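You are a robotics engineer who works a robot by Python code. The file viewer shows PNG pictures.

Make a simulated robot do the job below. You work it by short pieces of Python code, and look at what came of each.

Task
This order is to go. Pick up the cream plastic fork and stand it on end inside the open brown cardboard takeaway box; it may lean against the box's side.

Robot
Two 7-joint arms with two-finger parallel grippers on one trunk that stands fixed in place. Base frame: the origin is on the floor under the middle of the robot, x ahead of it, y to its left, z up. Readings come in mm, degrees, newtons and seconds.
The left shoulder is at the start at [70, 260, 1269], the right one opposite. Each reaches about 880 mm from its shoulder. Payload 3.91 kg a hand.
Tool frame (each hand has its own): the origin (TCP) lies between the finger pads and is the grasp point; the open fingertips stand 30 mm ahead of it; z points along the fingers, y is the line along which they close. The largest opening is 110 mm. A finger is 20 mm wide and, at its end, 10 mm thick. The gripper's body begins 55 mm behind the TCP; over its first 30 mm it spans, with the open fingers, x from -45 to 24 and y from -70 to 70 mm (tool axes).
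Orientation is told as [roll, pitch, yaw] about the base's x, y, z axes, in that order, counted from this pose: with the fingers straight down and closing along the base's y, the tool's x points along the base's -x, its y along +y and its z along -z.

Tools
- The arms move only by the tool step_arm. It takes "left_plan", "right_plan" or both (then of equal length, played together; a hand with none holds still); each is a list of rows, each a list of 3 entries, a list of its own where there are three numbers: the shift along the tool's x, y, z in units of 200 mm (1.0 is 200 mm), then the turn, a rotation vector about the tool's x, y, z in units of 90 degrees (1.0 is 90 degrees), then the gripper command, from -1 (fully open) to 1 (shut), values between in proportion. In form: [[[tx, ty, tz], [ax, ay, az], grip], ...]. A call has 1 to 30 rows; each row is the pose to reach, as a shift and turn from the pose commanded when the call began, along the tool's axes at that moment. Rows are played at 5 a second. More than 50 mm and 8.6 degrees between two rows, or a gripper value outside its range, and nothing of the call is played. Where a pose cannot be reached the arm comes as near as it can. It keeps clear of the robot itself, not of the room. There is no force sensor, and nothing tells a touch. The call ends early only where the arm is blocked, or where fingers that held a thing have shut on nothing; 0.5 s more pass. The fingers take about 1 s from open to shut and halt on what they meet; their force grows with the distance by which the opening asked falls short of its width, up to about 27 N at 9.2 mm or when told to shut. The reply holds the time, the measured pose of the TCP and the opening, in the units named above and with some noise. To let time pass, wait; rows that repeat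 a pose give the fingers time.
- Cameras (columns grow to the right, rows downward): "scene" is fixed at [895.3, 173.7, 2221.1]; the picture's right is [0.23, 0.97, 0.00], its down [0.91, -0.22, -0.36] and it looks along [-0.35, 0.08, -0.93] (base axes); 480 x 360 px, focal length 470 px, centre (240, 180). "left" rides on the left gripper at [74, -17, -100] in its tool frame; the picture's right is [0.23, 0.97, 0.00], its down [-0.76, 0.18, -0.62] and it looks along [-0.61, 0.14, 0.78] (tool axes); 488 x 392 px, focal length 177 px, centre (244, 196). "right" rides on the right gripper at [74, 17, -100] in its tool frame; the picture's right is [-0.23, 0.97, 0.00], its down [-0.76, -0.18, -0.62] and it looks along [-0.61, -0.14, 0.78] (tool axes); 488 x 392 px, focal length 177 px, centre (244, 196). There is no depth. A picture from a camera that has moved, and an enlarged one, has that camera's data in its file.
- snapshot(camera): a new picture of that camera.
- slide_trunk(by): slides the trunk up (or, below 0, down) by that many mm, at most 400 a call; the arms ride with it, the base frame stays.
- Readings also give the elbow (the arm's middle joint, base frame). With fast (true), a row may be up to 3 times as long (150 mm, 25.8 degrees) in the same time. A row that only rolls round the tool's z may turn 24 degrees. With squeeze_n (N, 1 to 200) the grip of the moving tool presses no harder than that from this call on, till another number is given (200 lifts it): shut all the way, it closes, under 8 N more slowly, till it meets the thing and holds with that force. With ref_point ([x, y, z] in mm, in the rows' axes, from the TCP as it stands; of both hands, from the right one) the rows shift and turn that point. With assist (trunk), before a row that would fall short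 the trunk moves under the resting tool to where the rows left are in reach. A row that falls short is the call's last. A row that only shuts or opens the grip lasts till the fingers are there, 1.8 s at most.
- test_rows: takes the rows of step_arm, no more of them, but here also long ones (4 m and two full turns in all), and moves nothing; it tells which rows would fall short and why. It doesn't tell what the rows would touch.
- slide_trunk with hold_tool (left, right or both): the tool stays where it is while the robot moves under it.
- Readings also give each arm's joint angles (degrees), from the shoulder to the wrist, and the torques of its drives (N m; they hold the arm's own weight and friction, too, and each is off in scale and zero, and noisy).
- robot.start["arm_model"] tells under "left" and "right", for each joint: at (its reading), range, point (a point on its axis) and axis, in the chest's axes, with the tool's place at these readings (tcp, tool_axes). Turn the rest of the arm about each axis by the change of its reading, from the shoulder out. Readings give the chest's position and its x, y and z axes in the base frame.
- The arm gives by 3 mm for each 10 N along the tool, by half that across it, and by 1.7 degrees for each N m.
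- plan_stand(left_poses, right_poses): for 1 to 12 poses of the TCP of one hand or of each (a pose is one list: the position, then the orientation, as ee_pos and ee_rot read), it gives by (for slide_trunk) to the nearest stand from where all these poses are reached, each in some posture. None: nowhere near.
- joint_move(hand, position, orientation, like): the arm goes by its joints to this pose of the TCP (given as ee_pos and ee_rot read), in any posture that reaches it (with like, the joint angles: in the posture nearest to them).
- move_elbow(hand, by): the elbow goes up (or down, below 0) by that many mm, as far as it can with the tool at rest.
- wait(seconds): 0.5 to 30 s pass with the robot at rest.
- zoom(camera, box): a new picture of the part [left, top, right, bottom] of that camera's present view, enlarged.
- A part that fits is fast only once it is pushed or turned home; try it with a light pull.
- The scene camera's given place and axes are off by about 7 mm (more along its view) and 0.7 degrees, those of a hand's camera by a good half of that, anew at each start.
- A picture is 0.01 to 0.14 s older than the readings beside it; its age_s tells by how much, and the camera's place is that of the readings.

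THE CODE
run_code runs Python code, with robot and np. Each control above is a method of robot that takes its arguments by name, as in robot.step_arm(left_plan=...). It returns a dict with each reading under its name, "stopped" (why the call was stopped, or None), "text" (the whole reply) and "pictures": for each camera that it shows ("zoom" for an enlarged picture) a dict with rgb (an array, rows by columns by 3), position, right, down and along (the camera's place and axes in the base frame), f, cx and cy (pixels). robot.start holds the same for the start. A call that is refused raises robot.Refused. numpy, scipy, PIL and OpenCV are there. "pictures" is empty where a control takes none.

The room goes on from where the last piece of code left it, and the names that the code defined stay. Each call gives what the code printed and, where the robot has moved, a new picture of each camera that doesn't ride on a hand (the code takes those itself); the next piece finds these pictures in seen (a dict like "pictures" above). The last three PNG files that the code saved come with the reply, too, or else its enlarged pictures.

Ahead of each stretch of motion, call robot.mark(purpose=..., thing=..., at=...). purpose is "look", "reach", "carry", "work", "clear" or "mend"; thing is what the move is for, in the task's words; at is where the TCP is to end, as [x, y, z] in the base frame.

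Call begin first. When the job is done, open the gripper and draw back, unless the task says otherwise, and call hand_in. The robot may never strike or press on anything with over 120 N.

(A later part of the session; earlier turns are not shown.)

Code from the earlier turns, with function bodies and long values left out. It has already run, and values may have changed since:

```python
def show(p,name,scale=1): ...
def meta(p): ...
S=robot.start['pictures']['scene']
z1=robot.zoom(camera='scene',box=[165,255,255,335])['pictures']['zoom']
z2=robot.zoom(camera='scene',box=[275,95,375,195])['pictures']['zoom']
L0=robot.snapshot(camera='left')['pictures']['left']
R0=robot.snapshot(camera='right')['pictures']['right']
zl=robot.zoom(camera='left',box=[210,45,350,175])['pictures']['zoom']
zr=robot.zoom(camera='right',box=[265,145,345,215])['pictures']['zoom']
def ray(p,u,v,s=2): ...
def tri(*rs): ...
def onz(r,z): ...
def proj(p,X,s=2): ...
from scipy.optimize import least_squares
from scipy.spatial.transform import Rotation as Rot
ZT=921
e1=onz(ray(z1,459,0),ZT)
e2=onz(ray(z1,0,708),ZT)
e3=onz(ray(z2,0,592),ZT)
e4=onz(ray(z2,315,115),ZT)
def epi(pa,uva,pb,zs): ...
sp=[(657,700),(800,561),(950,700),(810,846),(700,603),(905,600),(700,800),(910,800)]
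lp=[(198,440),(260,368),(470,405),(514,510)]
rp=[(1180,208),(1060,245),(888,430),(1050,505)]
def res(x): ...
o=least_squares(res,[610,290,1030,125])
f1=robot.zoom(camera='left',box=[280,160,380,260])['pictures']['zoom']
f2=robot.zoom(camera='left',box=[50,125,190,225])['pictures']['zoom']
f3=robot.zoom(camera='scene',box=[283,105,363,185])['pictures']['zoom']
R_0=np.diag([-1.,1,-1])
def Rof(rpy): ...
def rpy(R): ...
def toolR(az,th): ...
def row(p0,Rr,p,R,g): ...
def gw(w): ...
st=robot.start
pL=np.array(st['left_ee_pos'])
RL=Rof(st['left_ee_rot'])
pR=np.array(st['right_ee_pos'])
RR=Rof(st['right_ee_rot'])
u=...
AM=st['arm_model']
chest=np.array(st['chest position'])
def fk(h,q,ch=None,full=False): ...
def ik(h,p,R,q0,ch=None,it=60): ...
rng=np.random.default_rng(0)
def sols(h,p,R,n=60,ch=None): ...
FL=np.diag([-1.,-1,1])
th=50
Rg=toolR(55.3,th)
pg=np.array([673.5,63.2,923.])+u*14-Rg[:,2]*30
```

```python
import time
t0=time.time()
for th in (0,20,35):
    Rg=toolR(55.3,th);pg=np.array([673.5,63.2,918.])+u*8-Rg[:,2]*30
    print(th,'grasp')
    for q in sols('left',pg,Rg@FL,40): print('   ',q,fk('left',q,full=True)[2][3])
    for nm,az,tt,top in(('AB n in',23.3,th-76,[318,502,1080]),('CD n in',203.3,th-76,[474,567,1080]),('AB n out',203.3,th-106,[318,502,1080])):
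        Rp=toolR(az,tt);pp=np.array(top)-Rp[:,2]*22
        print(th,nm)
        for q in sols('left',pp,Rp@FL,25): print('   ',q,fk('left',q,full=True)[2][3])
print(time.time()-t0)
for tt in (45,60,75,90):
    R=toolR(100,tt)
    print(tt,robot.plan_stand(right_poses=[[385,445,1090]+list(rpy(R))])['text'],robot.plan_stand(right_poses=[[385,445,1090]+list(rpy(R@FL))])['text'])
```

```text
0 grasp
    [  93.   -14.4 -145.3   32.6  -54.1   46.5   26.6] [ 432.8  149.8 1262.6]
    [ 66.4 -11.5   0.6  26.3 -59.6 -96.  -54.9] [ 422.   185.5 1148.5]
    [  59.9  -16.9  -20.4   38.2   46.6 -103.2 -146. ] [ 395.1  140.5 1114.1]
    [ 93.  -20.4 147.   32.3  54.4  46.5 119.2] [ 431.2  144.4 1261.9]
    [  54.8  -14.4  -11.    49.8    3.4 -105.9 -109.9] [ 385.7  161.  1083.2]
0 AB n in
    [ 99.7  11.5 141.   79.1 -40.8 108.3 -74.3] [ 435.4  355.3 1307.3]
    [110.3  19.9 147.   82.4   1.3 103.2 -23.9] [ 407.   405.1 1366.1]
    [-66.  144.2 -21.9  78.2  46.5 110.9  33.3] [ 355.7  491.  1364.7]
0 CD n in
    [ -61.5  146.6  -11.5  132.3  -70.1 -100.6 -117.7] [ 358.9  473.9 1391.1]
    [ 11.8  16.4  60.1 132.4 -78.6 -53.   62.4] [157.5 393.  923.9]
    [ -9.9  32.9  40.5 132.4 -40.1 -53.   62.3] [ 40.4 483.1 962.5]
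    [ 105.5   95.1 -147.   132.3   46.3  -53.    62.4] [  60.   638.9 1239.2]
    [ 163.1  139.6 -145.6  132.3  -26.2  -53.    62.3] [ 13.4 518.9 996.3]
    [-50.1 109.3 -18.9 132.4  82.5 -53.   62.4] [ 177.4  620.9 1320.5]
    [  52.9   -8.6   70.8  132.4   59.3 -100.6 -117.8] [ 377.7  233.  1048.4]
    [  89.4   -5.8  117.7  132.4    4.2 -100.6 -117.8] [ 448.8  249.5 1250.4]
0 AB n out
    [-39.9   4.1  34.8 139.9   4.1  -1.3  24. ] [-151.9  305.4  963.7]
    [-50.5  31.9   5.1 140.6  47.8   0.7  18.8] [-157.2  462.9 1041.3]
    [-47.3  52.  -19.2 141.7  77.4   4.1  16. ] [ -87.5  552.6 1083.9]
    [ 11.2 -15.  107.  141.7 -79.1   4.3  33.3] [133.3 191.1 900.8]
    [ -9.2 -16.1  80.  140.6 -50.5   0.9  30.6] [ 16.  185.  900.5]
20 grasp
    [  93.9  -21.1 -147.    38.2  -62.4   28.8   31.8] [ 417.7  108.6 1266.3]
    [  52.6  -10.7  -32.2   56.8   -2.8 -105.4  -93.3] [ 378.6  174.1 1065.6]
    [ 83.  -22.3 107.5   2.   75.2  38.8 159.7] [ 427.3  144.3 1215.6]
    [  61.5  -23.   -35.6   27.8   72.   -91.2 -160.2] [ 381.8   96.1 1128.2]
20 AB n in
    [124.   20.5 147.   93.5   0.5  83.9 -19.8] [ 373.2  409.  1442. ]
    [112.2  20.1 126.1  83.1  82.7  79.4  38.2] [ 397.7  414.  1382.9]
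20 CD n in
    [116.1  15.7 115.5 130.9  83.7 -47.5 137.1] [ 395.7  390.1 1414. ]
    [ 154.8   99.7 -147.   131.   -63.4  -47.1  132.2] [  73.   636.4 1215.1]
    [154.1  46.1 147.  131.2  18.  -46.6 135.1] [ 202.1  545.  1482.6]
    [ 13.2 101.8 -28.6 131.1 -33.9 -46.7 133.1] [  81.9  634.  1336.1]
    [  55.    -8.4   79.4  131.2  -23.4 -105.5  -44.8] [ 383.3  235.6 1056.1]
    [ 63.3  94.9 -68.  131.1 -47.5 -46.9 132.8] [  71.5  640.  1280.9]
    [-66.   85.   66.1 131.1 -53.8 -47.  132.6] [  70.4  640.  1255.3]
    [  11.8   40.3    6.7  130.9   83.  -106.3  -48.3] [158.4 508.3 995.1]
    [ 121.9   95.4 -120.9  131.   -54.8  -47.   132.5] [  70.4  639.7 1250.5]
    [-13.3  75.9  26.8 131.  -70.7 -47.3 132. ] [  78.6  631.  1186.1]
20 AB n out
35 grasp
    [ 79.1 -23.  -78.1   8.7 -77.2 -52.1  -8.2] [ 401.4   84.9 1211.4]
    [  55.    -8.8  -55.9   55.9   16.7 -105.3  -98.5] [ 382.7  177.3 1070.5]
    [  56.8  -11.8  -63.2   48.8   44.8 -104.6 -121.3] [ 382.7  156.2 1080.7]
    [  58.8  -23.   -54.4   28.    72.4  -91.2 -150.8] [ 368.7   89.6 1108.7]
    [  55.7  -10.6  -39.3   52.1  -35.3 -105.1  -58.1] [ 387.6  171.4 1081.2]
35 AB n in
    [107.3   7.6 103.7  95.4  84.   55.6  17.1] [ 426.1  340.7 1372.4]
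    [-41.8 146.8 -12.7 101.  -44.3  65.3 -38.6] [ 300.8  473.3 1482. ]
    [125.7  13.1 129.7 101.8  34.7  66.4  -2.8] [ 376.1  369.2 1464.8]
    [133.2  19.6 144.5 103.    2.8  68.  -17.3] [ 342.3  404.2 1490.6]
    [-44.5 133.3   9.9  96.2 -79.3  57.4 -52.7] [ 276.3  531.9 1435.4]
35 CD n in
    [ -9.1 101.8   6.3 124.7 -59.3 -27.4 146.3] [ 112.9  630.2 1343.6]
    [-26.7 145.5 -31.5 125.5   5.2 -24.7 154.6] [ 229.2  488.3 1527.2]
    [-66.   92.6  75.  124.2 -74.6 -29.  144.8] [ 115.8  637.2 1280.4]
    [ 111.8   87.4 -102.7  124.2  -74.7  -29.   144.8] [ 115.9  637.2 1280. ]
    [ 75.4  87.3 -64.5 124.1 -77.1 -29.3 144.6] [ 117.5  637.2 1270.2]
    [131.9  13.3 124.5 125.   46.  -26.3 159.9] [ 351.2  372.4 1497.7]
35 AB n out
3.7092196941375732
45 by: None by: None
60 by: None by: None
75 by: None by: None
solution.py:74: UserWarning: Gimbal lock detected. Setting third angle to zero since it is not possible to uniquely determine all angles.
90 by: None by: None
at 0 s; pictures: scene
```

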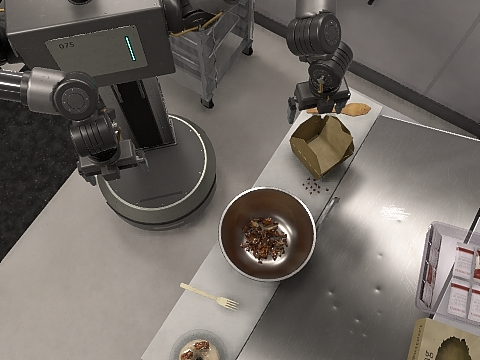

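```python
from scipy.spatial.transform import Slerp
for n,uv in dict(CD1=(395,725),CD2=(563,699),CD3=(641,650),BC1=(766,320),BC2=(742,582)).items():
    print(n);epi(zl,uv,z2,[1020,1030,1040,1050])
q0={h:np.array(st[h+'_joint angles']) for h in('left','right')}
def track(h,q,p1,R1,n=14):
    p0,Ra=fk(h,q);rv=Rot.from_matrix(Ra.T@R1).as_rotvec();lo,hi=np.array(AM[h]['range']).T
    for i in range(1,n+1):
        q,ok=ik(h,p0+(p1-p0)*i/n,Ra@Rot.from_rotvec(rv*i/n).as_matrix(),q,it=15)
        if not ok: return q,False
    return q,True
def marg(h,q):
    lo,hi=np.array(AM[h]['range']).T;return np.minimum(q-lo,hi-q).min()
def frame(x,z): return np.c_[x,np.cross(z,x),z]
s2=np.sqrt(.5)
def rightpose(E,f,n): 
    z=(f-n)*s2;x=(f+n)*s2;return E+12*f-3*n-30*z,frame(x,z)
def leftpose(E,f,n,opt,s=39.5,d=1.):
    z=(f+n)*s2;x=(f-n)*s2*(1 if opt==1 else -1);return E+s*f+d*n-30*z,frame(x,z)
K=np.array([0,0,1.])
E0=np.array([673.5,63.2,922.5])
qg,ok=track('right',q0['right'],*rightpose(E0,u,K));print('right grasp',qg,ok)
def fn(azn,tilt):
    n=np.array([np.cos(np.radians(azn)),np.sin(np.radians(azn)),0]);fw=np.cross(K,n)
    return -K*np.cos(np.radians(tilt))+fw*np.sin(np.radians(tilt)),n
def placeEfn(wall,lean=16):
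    o={'AB':np.array([-.919,-.395,0]),'CD':np.array([.919,.395,0])}[wall];c={'AB':np.array([326,505,1045.]),'CD':np.array([472,567,1040.])}[wall]
    l=np.radians(lean);f=-K*np.cos(l)-o*np.sin(l);n=o*np.cos(l)-K*np.sin(l)
    return c-o*8-f*38,f,n
out=[];t0=time.time()
for E in ([480,170,1180],[520,150,1180],[560,130,1150],[500,200,1200],[450,200,1200]):
  for azn in(-90,-110,-70):
    for tilt in(0,25,50):
        f,n=fn(azn,tilt);E=np.array(E,float)
        qs=qg.copy();qs[6]+=120;qs[0]+=20
        qr,okr=track('right',qs,*rightpose(E,f,n),n=5)
        if not okr: continue
        for opt in(1,2):
            for dj in(0,-120):
                qs=q0['left'].copy();qs[6]+=dj
                ql,okl=track('left',qs,*leftpose(E,f,n,opt),n=6)
                if okl: out.append((min(marg('right',qr),marg('left',ql)),E,azn,tilt,opt,qr,ql));break
out.sort(key=lambda a:-a[0])
for o in out[:14]: print(*o)
print(len(out),time.time()-t0)
for wall in('AB','CD'):
    for opt in(1,2):
        for dj in(0,-120):
            qs=q0['left'].copy();qs[6]+=dj
            print(wall,opt,*track('left',qs,*leftpose(*placeEfn(wall),opt),n=6))
```

```text
CD1
    [ 478.6  544.8 1020. ] [555.2 530.5]
    [ 473.6  542.3 1030. ] [549.9 510.1]
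    [ 468.6  539.7 1040. ] [544.4 489.4]
    [ 463.5  537.2 1050. ] [538.9 468.5]
CD2
    [ 457.7  593.3 1020. ] [658.6 454.7]
    [ 453.4  589.2 1030. ] [650.5 436.5]
    [ 449.  585. 1040.] [642.3 418.1]
    [ 444.7  580.9 1050. ] [634.  399.4]
CD3
    [ 436.9  609.8 1020. ] [682.3 397.8]
    [ 433.2  605.2 1030. ] [673.6 381.3]
    [ 429.6  600.5 1040. ] [664.9 364.5]
    [ 425.9  595.8 1050. ] [656.  347.5]
BC1
    [ 347.4  601.3 1020. ] [590.6 203.1]
    [ 346.7  596.9 1030. ] [584.6 192. ]
    [ 346.   592.5 1040. ] [578.4 180.7]
    [ 345.3  588.2 1050. ] [572.1 169.3]
BC2
    [ 410.5  629.1 1020. ] [707.8 327.7]
    [ 407.7  623.8 1030. ] [698.6 313.2]
    [ 404.9  618.5 1040. ] [689.2 298.4]
    [ 402.1  613.2 1050. ] [679.6 283.4]
right grasp [ 77.    9.6 -95.6  69.7 -32.5  -9.8 -93.5] True
18.862301772258775 [ 500.  200. 1200.] -90 25 1 [ 99.2   0.9 -77.6  98.2 -57.7 -15.   85.1] [-40.3 128.1  33.3 121.6 -10.9  16.8  64.8]
18.627291412988484 [ 500.  200. 1200.] -90 25 2 [ 99.2   0.9 -77.6  98.2 -57.7 -15.   85.1] [ -40.1  128.4   32.7  121.6  -10.5   16.8 -115.1]
17.71858640433129 [ 450.  200. 1200.] -90 0 1 [ 96.2  -0.4 -70.6  94.6 -64.    2.1  98.8] [-38.  129.3  33.  121.5 -15.8  34.9  82.5]
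17.184505187208345 [ 500.  200. 1200.] -70 0 1 [100.2  -5.5 -77.2  65.5 -65.4  29.5  63.8] [-38.7 129.8  34.4 122.5 -15.9  19.4  97.9]
16.92250323107814 [ 480.  170. 1180.] -90 25 2 [ 97.9   5.2 -79.  107.6 -57.5 -18.2  89. ] [ -44.3  129.4   36.3  127.1  -10.8    8.6 -114. ]
16.91577374795871 [ 480.  170. 1180.] -90 25 1 [ 97.9   5.2 -79.  107.6 -57.5 -18.2  89. ] [-44.  129.7  35.7 127.1 -10.3   8.6  66.1]
16.681142123365333 [ 450.  200. 1200.] -90 0 2 [ 96.2  -0.4 -70.6  94.6 -64.    2.1  98.8] [-37.  130.3  30.7 121.5 -13.7  35.  -97.1]
16.378401103456184 [ 500.  200. 1200.] -70 0 2 [100.2  -5.5 -77.2  65.5 -65.4  29.5  63.8] [-37.9 130.6  32.6 122.5 -14.4  19.4 -81.9]
15.238644391141008 [ 480.  170. 1180.] -70 0 1 [ 96.6   1.  -76.1  78.9 -63.5  24.8  69. ] [-42.1 131.8  36.3 128.  -14.7  11.2 100.1]
14.899200496729662 [ 480.  170. 1180.] -70 0 2 [ 96.6   1.  -76.1  78.9 -63.5  24.8  69. ] [-41.7 132.1  35.6 128.  -14.   11.2 -79.8]
14.313866647501584 [ 500.  200. 1200.] -90 50 1 [ 99.9   0.5 -84.6 109.  -51.9 -39.6  75.5] [-44.3 120.7  34.8 129.7  -4.   -4.   41.8]
14.308054347221201 [ 500.  200. 1200.] -90 50 2 [ 99.9   0.5 -84.6 109.  -51.9 -39.6  75.5] [ -47.   118.9   39.7  129.7   -7.3   -4.1 -138.3]
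13.228639250346419 [ 500.  200. 1200.] -90 0 1 [ 96.4  -1.1 -71.5  82.9 -63.9   6.9  89. ] [-43.4 133.8  34.9 111.2 -13.6  39.7  81.7]
12.769281932522063 [ 450.  200. 1200.] -90 25 2 [101.   -0.3 -77.3 107.4 -60.8 -19.2  95.6] [ -35.3  123.1   32.2  131.2  -14.8   12.4 -114.5]
69 0.8793725967407227
AB 1 [-37.8 142.7 -11.7 105.3 -38.1  51.3 -30.5] True
AB 1 [-37.7 134.7  -0.2 103.8 -55.8  48.3 -36.5] True
AB 2 [-38.4 131.5   4.8 103.  -62.5  46.8 141.4] True
AB 2 [-40.5 126.4  13.8 101.7 -73.   43.8 138.3] True
CD 1 [-18.9 113.3   2.  119.9 -48.8 -14.9 149.4] True
CD 1 [-20.3 108.2   9.3 119.6 -56.2 -15.9 148.1] True
CD 2 [-20.1 123.   -8.1 120.4 -34.9 -13.4 -28.2] True
CD 2 [-18.9 116.4  -1.6 120.1 -44.3 -14.4 -29.9] True
at 0 s; pictures: none, as the robot has not moved
```

```python
def dry(E,azn,tilt,opt,wall):
    f,n=fn(azn,tilt);E=np.array(E,float)
    pg,Rg=rightpose(E0,u,K);ph,Rh=rightpose(E,f,n);pl,Rl=leftpose(E,f,n,opt);pp,Rp=leftpose(*placeEfn(wall),opt)
    Rm=Rg@Rot.from_rotvec([0,0,90],degrees=True).as_matrix()
    Rs=[(pg-Rg[:,2]*60,Rg,gw(40)),(pg,Rg,gw(12)),(pg+[-20,-20,100],Rg,gw(12)),(pg+[-80,0,260],Rm,gw(12)),(ph,Rh,gw(12)),(ph,Rh,gw(12)),(ph-Rh[:,2]*100,Rh,gw(40)),(ph-Rh[:,2]*100,Rh,gw(40)),(ph-Rh[:,2]*100,Rh,gw(40))]
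    Rlm=RL@Rot.from_rotvec([0,0,140 if opt==2 else 50],degrees=True).as_matrix()
    Ls=[(pL,RL,-1)]*3+[(pL+[40,-60,30],Rlm,-1),(pl-Rl[:,2]*70,Rl,gw(40)),(pl,Rl,gw(12)),(pl,Rl,gw(12)),(pp+[0,0,190],Rp,gw(12)),(pp,Rp,gw(12))]
    r=robot.test_rows(left_plan=[row(pL,RL,*a) for a in Ls],right_plan=[row(pR,RR,*a) for a in Rs])
    print(E,azn,tilt,opt,wall,r['text']);return r
for tilt in (15,30,45):
    for opt,wall in((1,'AB'),(2,'CD')):
        try: r=dry([510,205,1220],-90,tilt,opt,wall)
        except Exception as e: print(e)
print(r.keys())
```

```text
[ 510.  205. 1220.] -90 15 1 AB left hand would fall short: row 8 (row 8: joint 2, 5 at its end (1 is at the shoulder); short by 29.0 mm and 6.0 degrees; another posture of the arm reaches the last pose; with assist the robot looks for a place from which the rows are in reach)
right hand would fall short: row 4, 5, 6, 7, 8, 9 (row 4: joint 3, 7 at its end (1 is at the shoulder); short by 84.0 mm and 135.0 degrees; another posture of the arm reaches the last pose; with assist the robot looks for a place from which the rows are in reach)
[ 510.  205. 1220.] -90 15 2 CD left hand would fall short: row 5, 6, 7, 8 (row 5: joint 5, 7 at its end (1 is at the shoulder); short by 35.0 mm and 49.0 degrees; another posture of the arm reaches the last pose; with assist the robot looks for a place from which the rows are in reach)
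right hand would fall short: row 4, 5, 6, 7, 8, 9 (row 4: joint 3, 7 at its end (1 is at the shoulder); short by 84.0 mm and 135.0 degrees; another posture of the arm reaches the last pose; with assist the robot looks for a place from which the rows are in reach)
[ 510.  205. 1220.] -90 30 1 AB left hand would fall short: row 8 (row 8: joint 2, 5 at its end (1 is at the shoulder); short by 23.0 mm and 5.0 degrees; another posture of the arm reaches the last pose; with assist the robot looks for a place from which the rows are in reach)
right hand would fall short: row 4, 5, 6, 7, 8, 9 (row 4: joint 3, 7 at its end (1 is at the shoulder); short by 84.0 mm and 135.0 degrees; another posture of the arm reaches the last pose; with assist the robot looks for a place from which the rows are in reach)
[ 510.  205. 1220.] -90 30 2 CD left hand would fall short: row 5, 6, 7, 8 (row 5: joint 1, 7 at its end (1 is at the shoulder); short by 36.0 mm and 49.0 degrees; another posture of the arm reaches the last pose; with assist the robot looks for a place from which the rows are in reach)
right hand would fall short: row 4, 5, 6, 7, 8, 9 (row 4: joint 3, 7 at its end (1 is at the shoulder); short by 84.0 mm and 135.0 degrees; another posture of the arm reaches the last pose; with assist the robot looks for a place from which the rows are in reach)
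[ 510.  205. 1220.] -90 45 1 AB left hand would fall short: row 8 (row 8: joint 2, 5 at its end (1 is at the shoulder); short by 20.0 mm and 4.0 degrees; another posture of the arm reaches the last pose; with assist the robot looks for a place from which the rows are in reach)
right hand would fall short: row 4, 5, 6, 7, 8, 9 (row 4: joint 3, 7 at its end (1 is at the shoulder); short by 84.0 mm and 135.0 degrees; another posture of the arm reaches the last pose; with assist the robot looks for a place from which the rows are in reach)
[ 510.  205. 1220.] -90 45 2 CD left hand would fall short: row 5, 6, 7, 8 (row 5: joint 1, 7 at its end (1 is at the shoulder); short by 36.0 mm and 47.0 degrees; another posture of the arm reaches the last pose; with assist the robot looks for a place from which the rows are in reach)
right hand would fall short: row 4, 5, 6, 7, 8, 9 (row 4: joint 3, 7 at its end (1 is at the shoulder); short by 84.0 mm and 135.0 degrees; another posture of the arm reaches the last pose; with assist the robot looks for a place from which the rows are in reach)
dict_keys(['stopped', 'text', 'left hand would fall short', 'right hand would fall short', 'pictures'])
at 0 s; pictures: scene
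```

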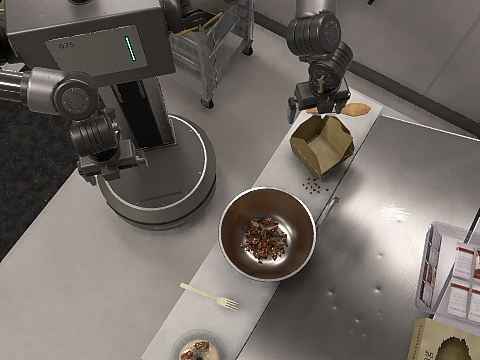

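```python
def rows(p0,Rr,poses):
    out=[];prev=np.zeros(3)
    for p,R,g in poses:
        r=row(p0,Rr,p,R,g);v=np.array(r[1]);nv=np.linalg.norm(v)
        if nv>1e-6:
            v2=v-4*v/nv
            if np.linalg.norm(v2-prev)<np.linalg.norm(v-prev): v=v2
        prev=v;r[1]=v.tolist();out.append(r)
    return out
def mid(a,b,t=.5): return (a[0]+(b[0]-a[0])*t,a[1]@Rot.from_rotvec(Rot.from_matrix(a[1].T@b[1]).as_rotvec()*t).as_matrix(),b[2])
def dense(L,k=3):
    o=[L[0]]
    for a,b in zip(L[:-1],L[1:]): o+=[mid(a,b,(i+1)/k) for i in range(k)]
    return o
def dry(E,azn,tilt,opt,wall):
    f,n=fn(azn,tilt);E=np.array(E,float)
    pg,Rg=rightpose(E0,u,K);ph,Rh=rightpose(E,f,n);pl,Rl=leftpose(E,f,n,opt);pp,Rp=leftpose(*placeEfn(wall),opt)
    Rm=Rg@Rot.from_rotvec([0,0,90],degrees=True).as_matrix()
    Rs=[(pg-Rg[:,2]*60,Rg,gw(40)),(pg,Rg,gw(12)),(pg+[-20,-20,100],Rg,gw(12)),(pg+[-80,0,260],Rm,gw(12)),(ph,Rh,gw(12)),(ph,Rh,gw(12)),(ph-Rh[:,2]*100,Rh,gw(40)),(ph-Rh[:,2]*100,Rh,gw(40)),(ph-Rh[:,2]*100,Rh,gw(40))]
    Rlm=RL@Rot.from_rotvec([0,0,140 if opt==2 else 50],degrees=True).as_matrix()
    Ls=[(pL,RL,-1)]*3+[(pL+[40,-60,30],Rlm,-1),(pl-Rl[:,2]*70,Rl,gw(40)),(pl,Rl,gw(12)),(pl,Rl,gw(12)),(pp+[40,0,160],Rp,gw(12)),(pp,Rp,gw(12))]
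    r=robot.test_rows(left_plan=rows(pL,RL,dense(Ls)),right_plan=rows(pR,RR,dense(Rs)))
    print(E,azn,tilt,opt,wall,r['text']);return r
for tilt in (15,30,45):
    for opt,wall in((1,'AB'),(2,'CD')):
        try: r=dry([510,205,1220],-90,tilt,opt,wall)
        except Exception as e: print(e)
```

```text
[ 510.  205. 1220.] -90 15 1 AB left hand would fall short: row 22 (row 22: joint 2, 5 at its end (1 is at the shoulder); short by 20.0 mm and 4.0 degrees; another posture of the arm reaches the last pose; with assist the robot looks for a place from which the rows are in reach)
[ 510.  205. 1220.] -90 15 2 CD every row is in reach
[ 510.  205. 1220.] -90 30 1 AB left hand would fall short: row 22 (row 22: joint 2, 5 at its end (1 is at the shoulder); short by 18.0 mm and 4.0 degrees; another posture of the arm reaches the last pose; with assist the robot looks for a place from which the rows are in reach)
[ 510.  205. 1220.] -90 30 2 CD every row is in reach
[ 510.  205. 1220.] -90 45 1 AB left hand would fall short: row 22 (row 22: joint 2, 5 at its end (1 is at the shoulder); short by 14.0 mm and 4.0 degrees; another posture of the arm reaches the last pose; with assist the robot looks for a place from which the rows are in reach)
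[ 510.  205. 1220.] -90 45 2 CD every row is in reach
at 0 s; pictures: scene
```

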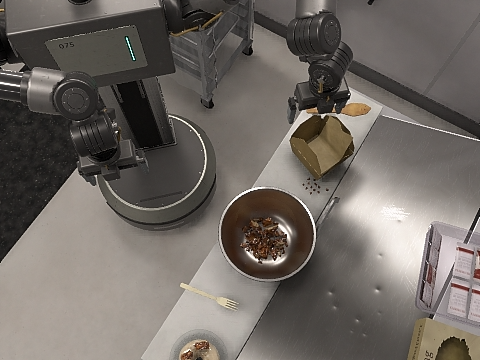

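```python
rf1=robot.zoom(camera='right',box=[140,160,220,230])['pictures']['zoom']
rf2=robot.zoom(camera='right',box=[280,125,360,195])['pictures']['zoom']
cmd={'left':[pL.copy(),RL.copy(),-1.],'right':[pR.copy(),RR.copy(),-1.]}
last=st
def prof(n,a=0.2):
    t=(np.arange(400)+.5)/400;v=np.minimum(1,np.minimum(t,1-t)/a);s=np.r_[0,np.cumsum(v)];s/=s[-1]
    return np.interp(np.arange(1,n+1)/n,np.linspace(0,1,401),s)
def line(a,b,n,a_=0.2):
    return [(mid(a,b,s)[0],mid(a,b,s)[1],a[2]+(b[2]-a[2])*s) for s in prof(n,a_)]
def go(left=None,right=None,test=False,**kw):
    global last
    pl={}
    for h,P in(('left',left),('right',right)):
        if P is not None: pl[h+'_plan']=rows(cmd[h][0],cmd[h][1],P)
    if test:
        for h,P in(('left',left),('right',right)):
            if P is not None:
                Q=[cmd[h]]+list(P)
                print(h,'max step',max(np.linalg.norm(a[0]-b[0]) for a,b in zip(Q,Q[1:])),max(np.degrees(Rot.from_matrix(a[1].T@b[1]).magnitude()) for a,b in zip(Q,Q[1:])))
        t=robot.test_rows(**pl)['text'];print(t);return 'every row' in t
    r=robot.step_arm(**pl,**kw);last=r
    for h,P in(('left',left),('right',right)):
        if P is not None:
            cmd[h]=[np.array(P[-1][0]),P[-1][1],P[-1][2]]
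            print(h,'pos',r[h+'_ee_pos'],'err',np.array(r[h+'_ee_pos'])-cmd[h][0],'roterr',Rot.from_matrix(Rof(r[h+'_ee_rot'])@cmd[h][1].T).as_rotvec(degrees=True),'w',r[h+'_width'],'q',r[h+'_joint angles'],'elbow',r[h+'_elbow'])
    print('stopped',r['stopped'],'t',r['time'],list(r['pictures']))
    return r
pg,Rg=rightpose(E0,u,K)
pre=(pg-Rg[:,2]*65,Rg,gw(36))
P=line(cmd['right'],pre,20,0.15)
if go(right=P,test=True):
    robot.mark(purpose='reach',thing='cream plastic fork',at=pg.tolist())
    r=go(right=P)
    R1=robot.snapshot(camera='right')['pictures']['right'];st1=last
    show(R1,'R1.png',2.5);show(rf1,'rf1.png',2);show(rf2,'rf2.png',2)
```

```text
right max step 18.240834276169203 7.601425780832771
every row is in reach
right pos [642.8, 18.2, 985.6] err [ 0.7  0.4 -1.1] roterr [-0.1 -0.   0. ] w 36.1 q [81.5, 17.9, -94.6, 84.6, -36.5, -13.1, -87.5] elbow [435.9, -347.7, 1211.9]
stopped None t 4.4 []
at 4 s; pictures: scene, R1.png, rf1.png, rf2.png
```

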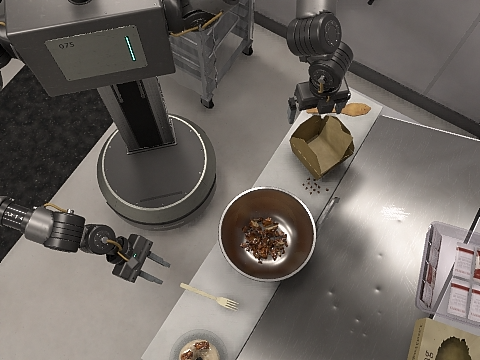

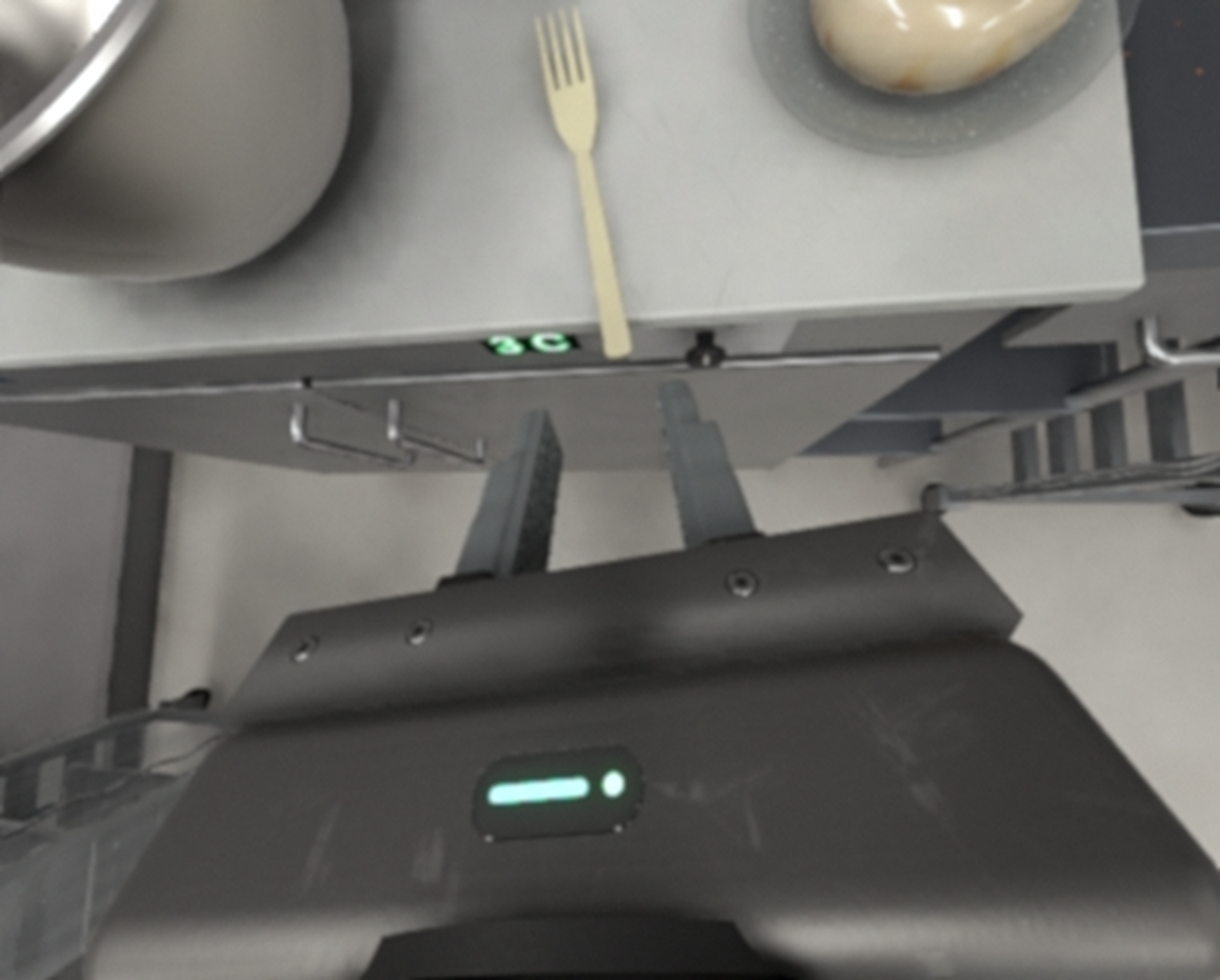

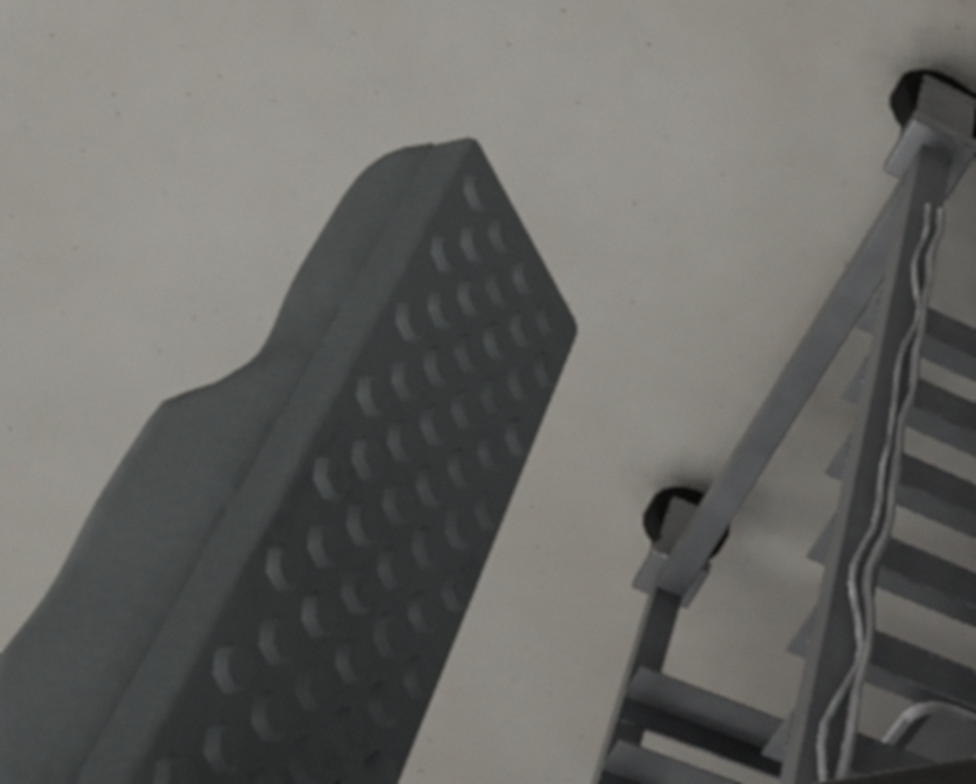

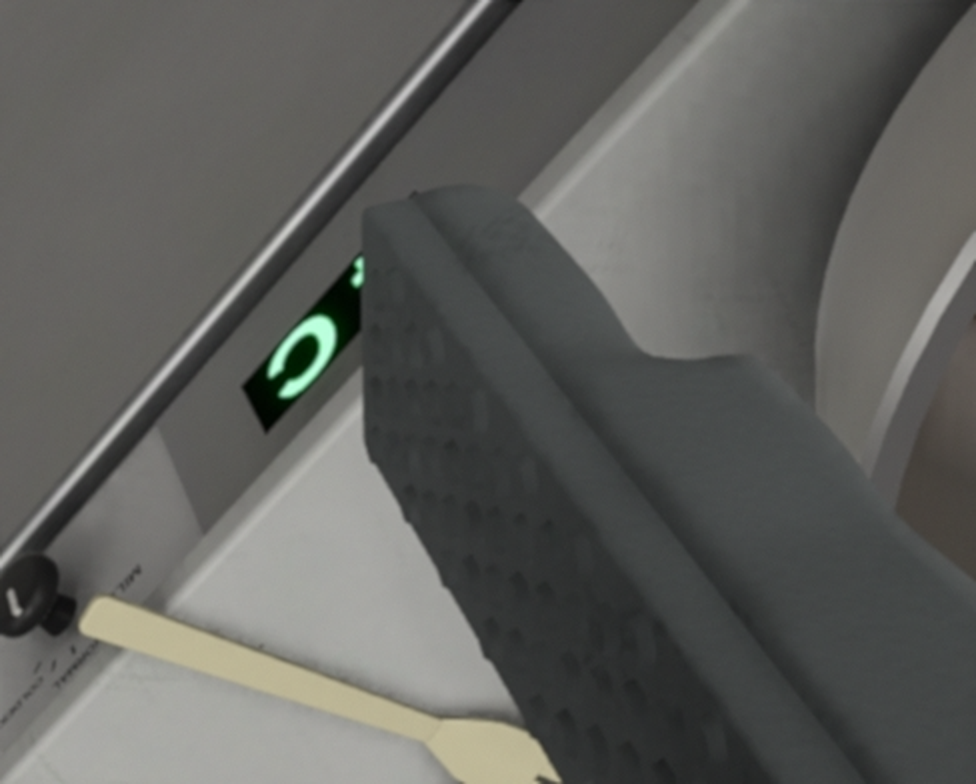

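```python
a1=robot.zoom(camera='right',box=[195,105,295,195])['pictures']['zoom']
a2=robot.zoom(camera='right',box=[170,0,300,110])['pictures']['zoom']
a3=robot.zoom(camera='scene',box=[135,240,245,322])['pictures']['zoom']
show(a1,'a1.png',2);show(a2,'a2.png',2);show(a3,'a3.png',2)
for P,s_ in((R0,st),(R1,st1),(a1,st1)):
    Rr=Rof(s_['right_ee_rot']);print(Rr.T@(np.array(P['position'])-s_['right_ee_pos']),np.round(Rr.T@np.array(P['along']),4).tolist())
```

```text
[  72.9   16.9 -100.6] [-0.6068, -0.1422, 0.782]
[  75.2   17.7 -100.9] [-0.6046, -0.1408, 0.7841]
[  75.2   17.7 -100.9] [-0.6046, -0.1408, 0.7841]
at 4 s; pictures: a1.png, a2.png, a3.png
```

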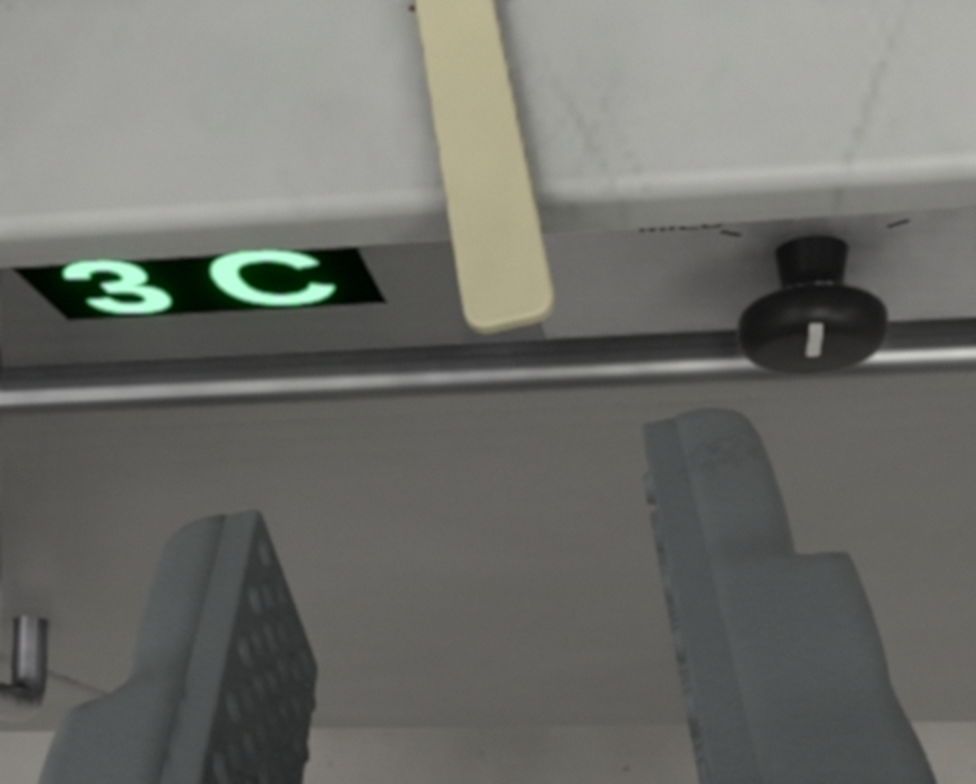

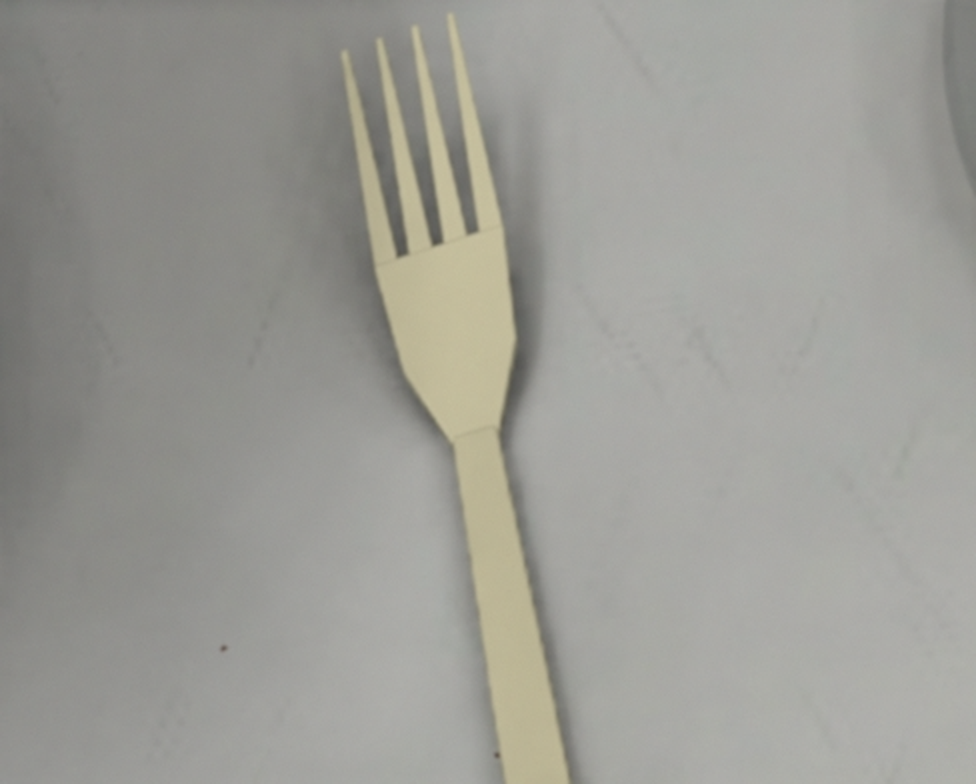

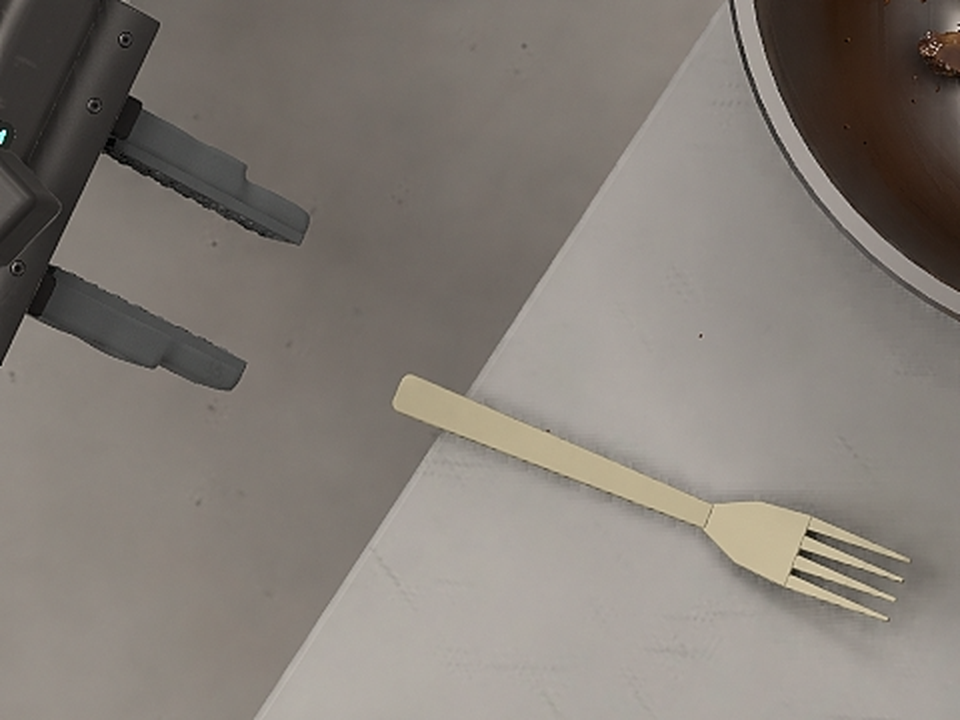

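```python
def camR(p): return np.c_[p['right'],p['down'],p['along']]
def orth(M): U,_,V=np.linalg.svd(M);return U@V
Mr=orth(np.c_[[-.2282,.9736,0],[-.7625,-.1787,-.6218],[-.6054,-.1419,.7832]]);Ml=orth(np.c_[[.2282,.9736,0],[-.7625,.1787,-.6218],[-.6054,.1419,.7832]])
NOM={'right':(np.array([73.7,17.2,-100.3]),Mr),'left':(np.array([73.7,-17.2,-100.3]),Ml),'scene':(np.array(S['position']),orth(camR(S)))}
TP={}
def addpose(name,h,s_,pic,c):
    Rc=orth(camR(pic))@NOM[h][1].T;pc=np.array(pic['position'])-Rc@NOM[h][0]
    TP[name]=(h,(np.array(s_[h+'_ee_pos'])+pc+c[0])/3,orth(Rof(s_[h+'_ee_rot'])+Rc+c[1]))
    print(name,np.array(s_[h+'_ee_pos']),pc,c[0])
addpose('r0','right',st,R0,(pR,RR));addpose('l0','left',st,L0,(pL,RL));addpose('r1','right',st1,R1,cmd['right'])
OB=[]
def ob(view,pic,pt,uv,sg=2.): OB.append((view,pic,pt,uv,sg))
for pic,c,uv in[(rf1,(10,-55,30),(476,138)),(rf1,(-10,-55,30),(579,328)),(rf2,(10,55,30),(362,209)),(rf2,(-10,55,30),(365,446))]: ob('r0',pic,('r0',c),uv,4)
for c,uv in[((10,-18,30),(259,509)),((-10,-18,30),(317,668)),((10,18,30),(643,424))]: ob('r1',a1,('r1',c),uv,4)
for c,uv in[((10,-18,30),(300,245)),((10,18,30),(247,362))]: ob('scene',a3,('r1',c),uv)
for pic,c,uv in[(f1,(10,55,30),(331,82)),(f1,(-10,55,30),(253,228)),(f2,(10,-55,30),(822,153)),(f2,(-10,-55,30),(829,310))]: ob('l0',pic,('l0',c),uv,4)
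ob('scene',z2,('l0',(-10,-55,30)),(250,206),3);ob('scene',z2,('l0',(-10,55,30)),(563,138),3)
for n,L in dict(end=[('r1',a1,(512,322)),('scene',a3,(399,391)),('r0',zr,(258,390))],neck=[('r1',a2,(476,432)),('scene',a3,(709,516)),('r0',zr,(604,506))],
  s1=[('r1',a1,(411,8)),('scene',a3,(548,431)),('r0',zr,(430,423))],s2=[('r1',a2,(223,648)),('scene',a3,(701,336))],
  rootL=[('r1',a2,(376,266)),('scene',a3,(811,516))],rootR=[('r1',a2,(502,226)),('scene',a3,(785,586)),('r0',zr,(678,583))],
  tipL=[('r1',a2,(344,50)),('scene',a3,(911,560))],tipR=[('r1',a2,(450,14)),('scene',a3,(889,619))]).items():
    for v,pic,uv in L: ob(v,pic,n,uv)
for n,a,b in [('A',(226,325),(188,195)),('B',(458,167),(671,88)),('C',(685,420),(650,625)),('D',(446,590),(277,685)),('p1',(517,142),(732,222)),('p2',(685,308),(725,627)),('fB',(428,284),(562,145)),('s3',(697,303),(823,354)),('cr1',(324,646),(190,551)),('cr2',(361,636),(231,561))]:
    ob('scene',z2,n,a);ob('l0',zl,n,b)
def BA(verbose=True):
    global CAL,TPf,PT
    names=sorted({o[2] for o in OB if isinstance(o[2],str)});cams=['right','left','scene'];tps=list(TP)
    X0=[tri(*[ray(o[1],*o[3]) for o in OB if o[2]==n])[0] for n in names]
    def ap(b,x): return b[0]+x[:3],b[1]@Rot.from_rotvec(x[3:],degrees=True).as_matrix()
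    def un(x):
        C={c:ap(NOM[c],x[6*i:6*i+6]) for i,c in enumerate(cams)}
        T={t:ap(TP[t][1:],x[18+6*i:24+6*i]) for i,t in enumerate(tps)}
        return C,T,dict(zip(names,x[18+6*len(tps):].reshape(-1,3)))
    sg=np.r_[[4]*3,[.5]*3,[4]*3,[.5]*3,[8]*3,[.7]*3,([.5]*3+[.08]*3)*len(tps)]
    def res(x):
        C,T,Pt=un(x);r=[]
        for v,pic,pt,uv,s in OB:
            X=Pt[pt] if isinstance(pt,str) else T[pt[0]][0]+T[pt[0]][1]@np.array(pt[1],float)
            if v=='scene': o,Rc=C[v]
            else: m=C[TP[v][0]];o=T[v][0]+T[v][1]@m[0];Rc=T[v][1]@m[1]
            d=Rc.T@(X-o);r+=[(2*(pic['cx']+pic['f']*d[0]/d[2])-uv[0])/s,(2*(pic['cy']+pic['f']*d[1]/d[2])-uv[1])/s]
        return np.r_[r,x[:len(sg)]/sg]
    o=least_squares(res,np.r_[np.zeros(len(sg)),np.ravel(X0)])
    CAL,TPf,PT=un(o.x)
    if verbose:
        print(o.x[:len(sg)].reshape(-1,6).round(2).tolist());rr=o.fun[:2*len(OB)].reshape(-1,2);print('rms',rr.std())
        for ob_,e in zip(OB,rr):
            if abs(e).max()>1.5: print(' big',ob_[0],ob_[2],e)
        for n in names: print(n,PT[n])
BA()
def cal(pic,view):
    if view=='scene': o,Rc=CAL['scene']
    else:
        h,T=(TP[view][0],TPf[view]) if isinstance(view,str) else (view[0],view[1:])
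        m=CAL[h];o=T[0]+T[1]@m[0];Rc=T[1]@m[1]
    return dict(pic,position=o,right=Rc[:,0],down=Rc[:,1],along=Rc[:,2])
zt=PT['s2'][2]
print('edge',[onz(ray(cal(a3,'scene'),*uv),zt-2) for uv in[(725,0),(465,394),(440,433),(254,719)]])
```

```text
r0 [ 456.9    0.6 1234.8] [ 457.9    0.3 1235.2] [ 456.9    0.6 1234.8]
l0 [ 397.8  485.1 1223.4] [ 399.7  485.5 1223.5] [ 397.8  485.1 1223.4]
r1 [642.8  18.2 985.6] [643.7  18.5 987.1] [642.1  17.8 986.7]
[[1.51, 0.41, -2.54, -0.49, 0.27, 0.28], [-5.1, 4.63, 5.88, -0.04, -0.22, 0.15], [-1.4, 1.43, -1.28, -0.47, 0.29, -0.54], [-0.04, 0.05, 0.0, -0.01, 0.0, 0.0], [0.1, -0.02, -0.03, 0.0, 0.0, -0.0], [-0.06, -0.04, 0.03, 0.01, -0.0, -0.01]]
rms 0.5958358800627997
 big r0 ('r0', (10, -55, 30)) [-1.2 -1.5]
 big r0 ('r0', (-10, 55, 30)) [-0.3  1.8]
 big r1 ('r1', (-10, -18, 30)) [2. 1.]
 big r1 ('r1', (10, 18, 30)) [-2.  -0.2]
 big l0 ('l0', (-10, -55, 30)) [0.3 1.7]
A [361.5 457.1 987.1]
B [313.4 568.9 986. ]
C [442.6 624.2 987.5]
D [490.8 510.9 987.4]
cr1 [479.4 474.6 914.9]
cr2 [479.1 490.4 916.3]
end [683.6  68.6 916. ]
fB [330.1 563.6 912.9]
neck [743.4 155.2 915.9]
p1 [ 334.5  576.1 1042.2]
p2 [ 418.9  617.7 1045.1]
rootL [750.9 185.9 922.3]
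rootR [769.4 173.5 922. ]
s1 [705.9 111.5 914.2]
s2 [688.  164.3 913.4]
s3 [364.5 673.1 913.1]
tipL [771.5 212.7 928.9]
tipR [786.8 202.2 928.6]
edge [array([583.9, 194.4, 911.4]), array([688.7,  88.3, 911.4]), array([698.8,  78.4, 911.4]), array([770.3,   7.1, 911.4])]
at 4 s; pictures: none, as the robot has not moved
```

```python
u=PT['neck']-PT['end'];u[2]=0;u/=np.linalg.norm(u);print(np.degrees(np.arctan2(u[1],u[0])))
E0=PT['end']-K*1.2
def rightpose(E,f,n): 
    z=(f-n)*s2;x=(f+n)*s2;return E+11.3*f-2*n-30*z,frame(x,z)
pg,Rg=rightpose(E0,u,K)
robot.mark(purpose='reach',thing='cream plastic fork',at=pg.tolist())
r=go(right=line(cmd['right'],(pg-Rg[:,2]*16,Rg,gw(26)),6,0.3))
b1=robot.zoom(camera='right',box=[200,115,300,205])['pictures']['zoom'];addpose('r2','right',last,b1,cmd['right'])
b2=robot.zoom(camera='right',box=[150,0,310,135])['pictures']['zoom']
b3=robot.zoom(camera='scene',box=[145,255,225,315])['pictures']['zoom']
show(b1,'a1.png',2);show(b2,'a2.png',2);show(b3,'a3.png',2)
```

```text
55.413448160142714
right pos [671.4, 51.8, 946.0] err [-0.2  0.7  0.7] roterr [-0.2  0.2  0.2] w 24.9 q [78.1, 9.8, -96.5, 69.7, -32.6, -8.5, -92.9] elbow [438.5, -295.4, 1188.6]
stopped None t 6.1 []
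r2 [671.4  51.8 946. ] [673.3  51.8 945. ] [671.6  51.1 945.3]
at 6 s; pictures: scene, a1.png, a2.png, a3.png
```

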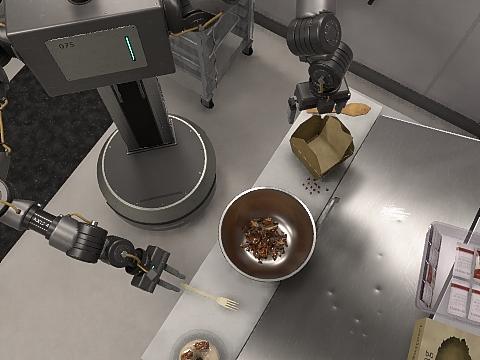

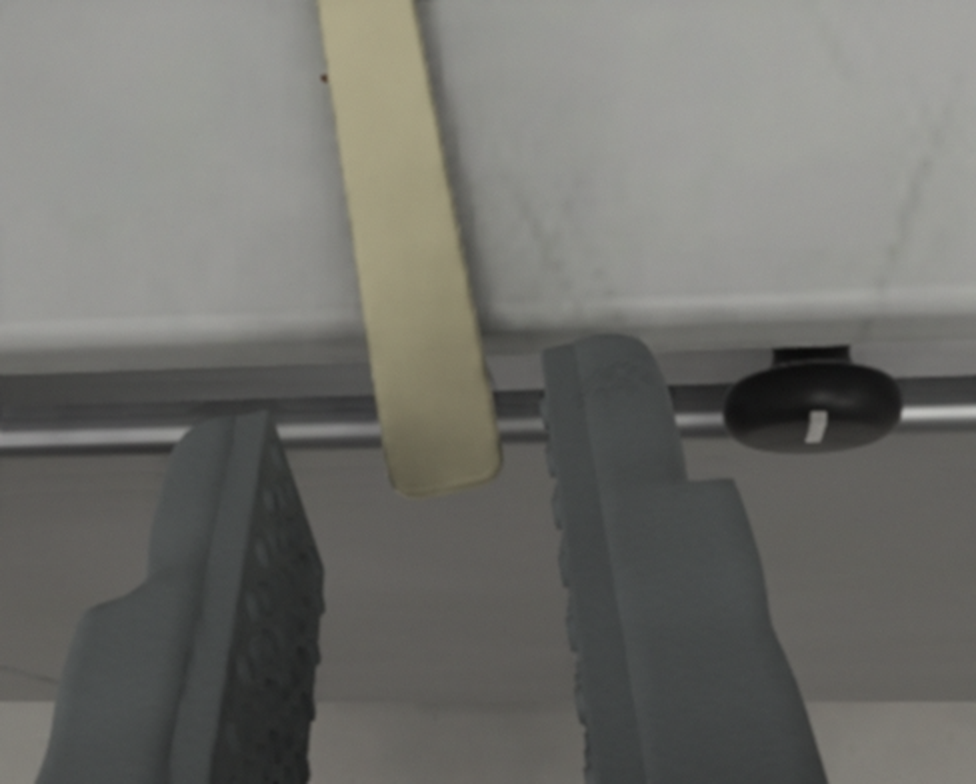

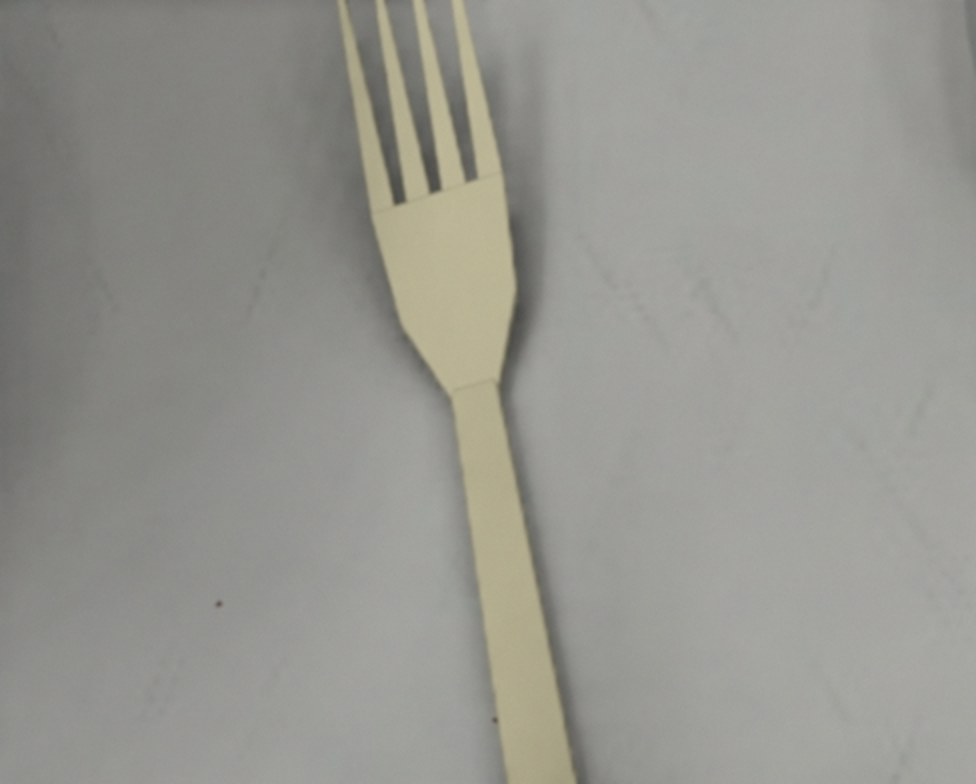

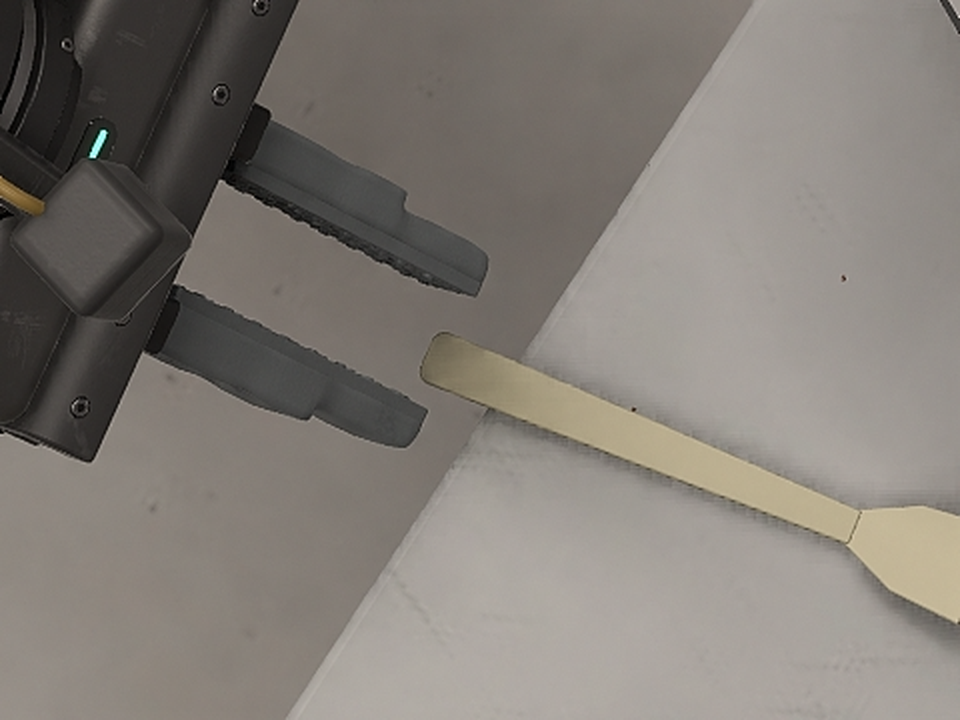

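```python
for n,pic,uv in[('end',b1,(449,486)),('s1',b1,(324,77)),('s2',b2,(218,603)),('neck',b2,(475,385)),('rootL',b2,(372,214)),('rootR',b2,(502,172))]: ob('r2',pic,n,uv)
for c,uv in[((10,-12.4,30),(268,409)),((-10,-12.4,30),(323,570)),((10,12.4,30),(541,352))]: ob('r2',b1,('r2',c),uv,4)
for c,uv in[((10,-12.4,30),(476,297)),((10,12.4,30),(428,410))]: ob('scene',b3,('r2',c),uv)
BA()
zt=PT['s2'][2]
ed=[onz(ray(cal(b3,'scene'),*uv),zt-2) for uv in[(752,0),(520,360),(488,408),(286,719)]];print('edge',ed)
print([onz(ray(cal(b1,'r2'),*uv),zt-2) for uv in[(0,347),(975,307)]])
Tp,TR=TPf['r2']
for n in('end','neck'): print(n,TR.T@(PT[n]-Tp))
for e in ed[1:3]: print('edge',TR.T@(e+2*K-Tp))
```

```text
[[1.54, 0.54, -2.36, -0.54, 0.25, 0.24], [-5.02, 4.6, 5.94, -0.08, -0.22, 0.15], [-2.11, 0.96, -0.73, -0.51, 0.32, -0.56], [-0.02, 0.03, -0.01, -0.01, -0.0, 0.01], [0.15, -0.04, -0.06, 0.0, 0.0, -0.0], [0.36, -0.13, -0.0, -0.01, -0.01, -0.01], [-0.48, 0.14, 0.07, 0.02, 0.01, -0.01]]
rms 0.7292246662436515
 big r0 ('r0', (10, -55, 30)) [-1.5 -1.6]
 big r0 ('r0', (-10, 55, 30)) [-0.4  2. ]
 big r1 ('r1', (-10, -18, 30)) [1.8 1. ]
 big r1 ('r1', (10, 18, 30)) [-2.2 -0.1]
 big scene ('r1', (10, -18, 30)) [-0.5  1.6]
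 big l0 ('l0', (-10, -55, 30)) [0.3 1.7]
 big r2 ('r2', (10, -12.4, 30)) [ 2. -1.]
 big r2 ('r2', (-10, -12.4, 30)) [2.4 1.1]
 big r2 ('r2', (10, 12.4, 30)) [-2.4 -0.7]
 big scene ('r2', (10, -12.4, 30)) [-1.  2.]
 big scene ('r2', (10, 12.4, 30)) [ 0.7 -2.4]
A [361.7 457.1 986.7]
B [313.5 569.  985.6]
C [442.9 624.3 987.3]
D [491.1 510.9 987.3]
cr1 [479.8 474.6 914.6]
cr2 [479.4 490.4 916.1]
end [684.2  68.6 915.6]
fB [330.3 563.7 912.4]
neck [743.9 155.2 915.5]
p1 [ 334.7  576.2 1041.9]
p2 [ 419.1  617.8 1044.9]
rootL [751.3 185.8 921.9]
rootR [769.9 173.5 921.6]
s1 [706.4 111.5 913.9]
s2 [688.5 164.2 913.1]
s3 [364.8 673.2 912.8]
tipL [771.9 212.6 928.5]
tipR [787.3 202.2 928.3]
edge [array([620.3, 156.8, 911.1]), array([689.4,  88.3, 911.1]), array([698.4,  79.2, 911.1]), array([755.3,  22.4, 911.1])]
[array([660.2, 118.3, 911.1]), array([735. ,  43.9, 911.1])]
end [-6.2  0.9 36.1]
neck [ 68.4   1.1 110.2]
edge [ 5.7 -6.  51.4]
edge [ 3.9  6.6 49.6]
at 6 s; pictures: none, as the robot has not moved
```

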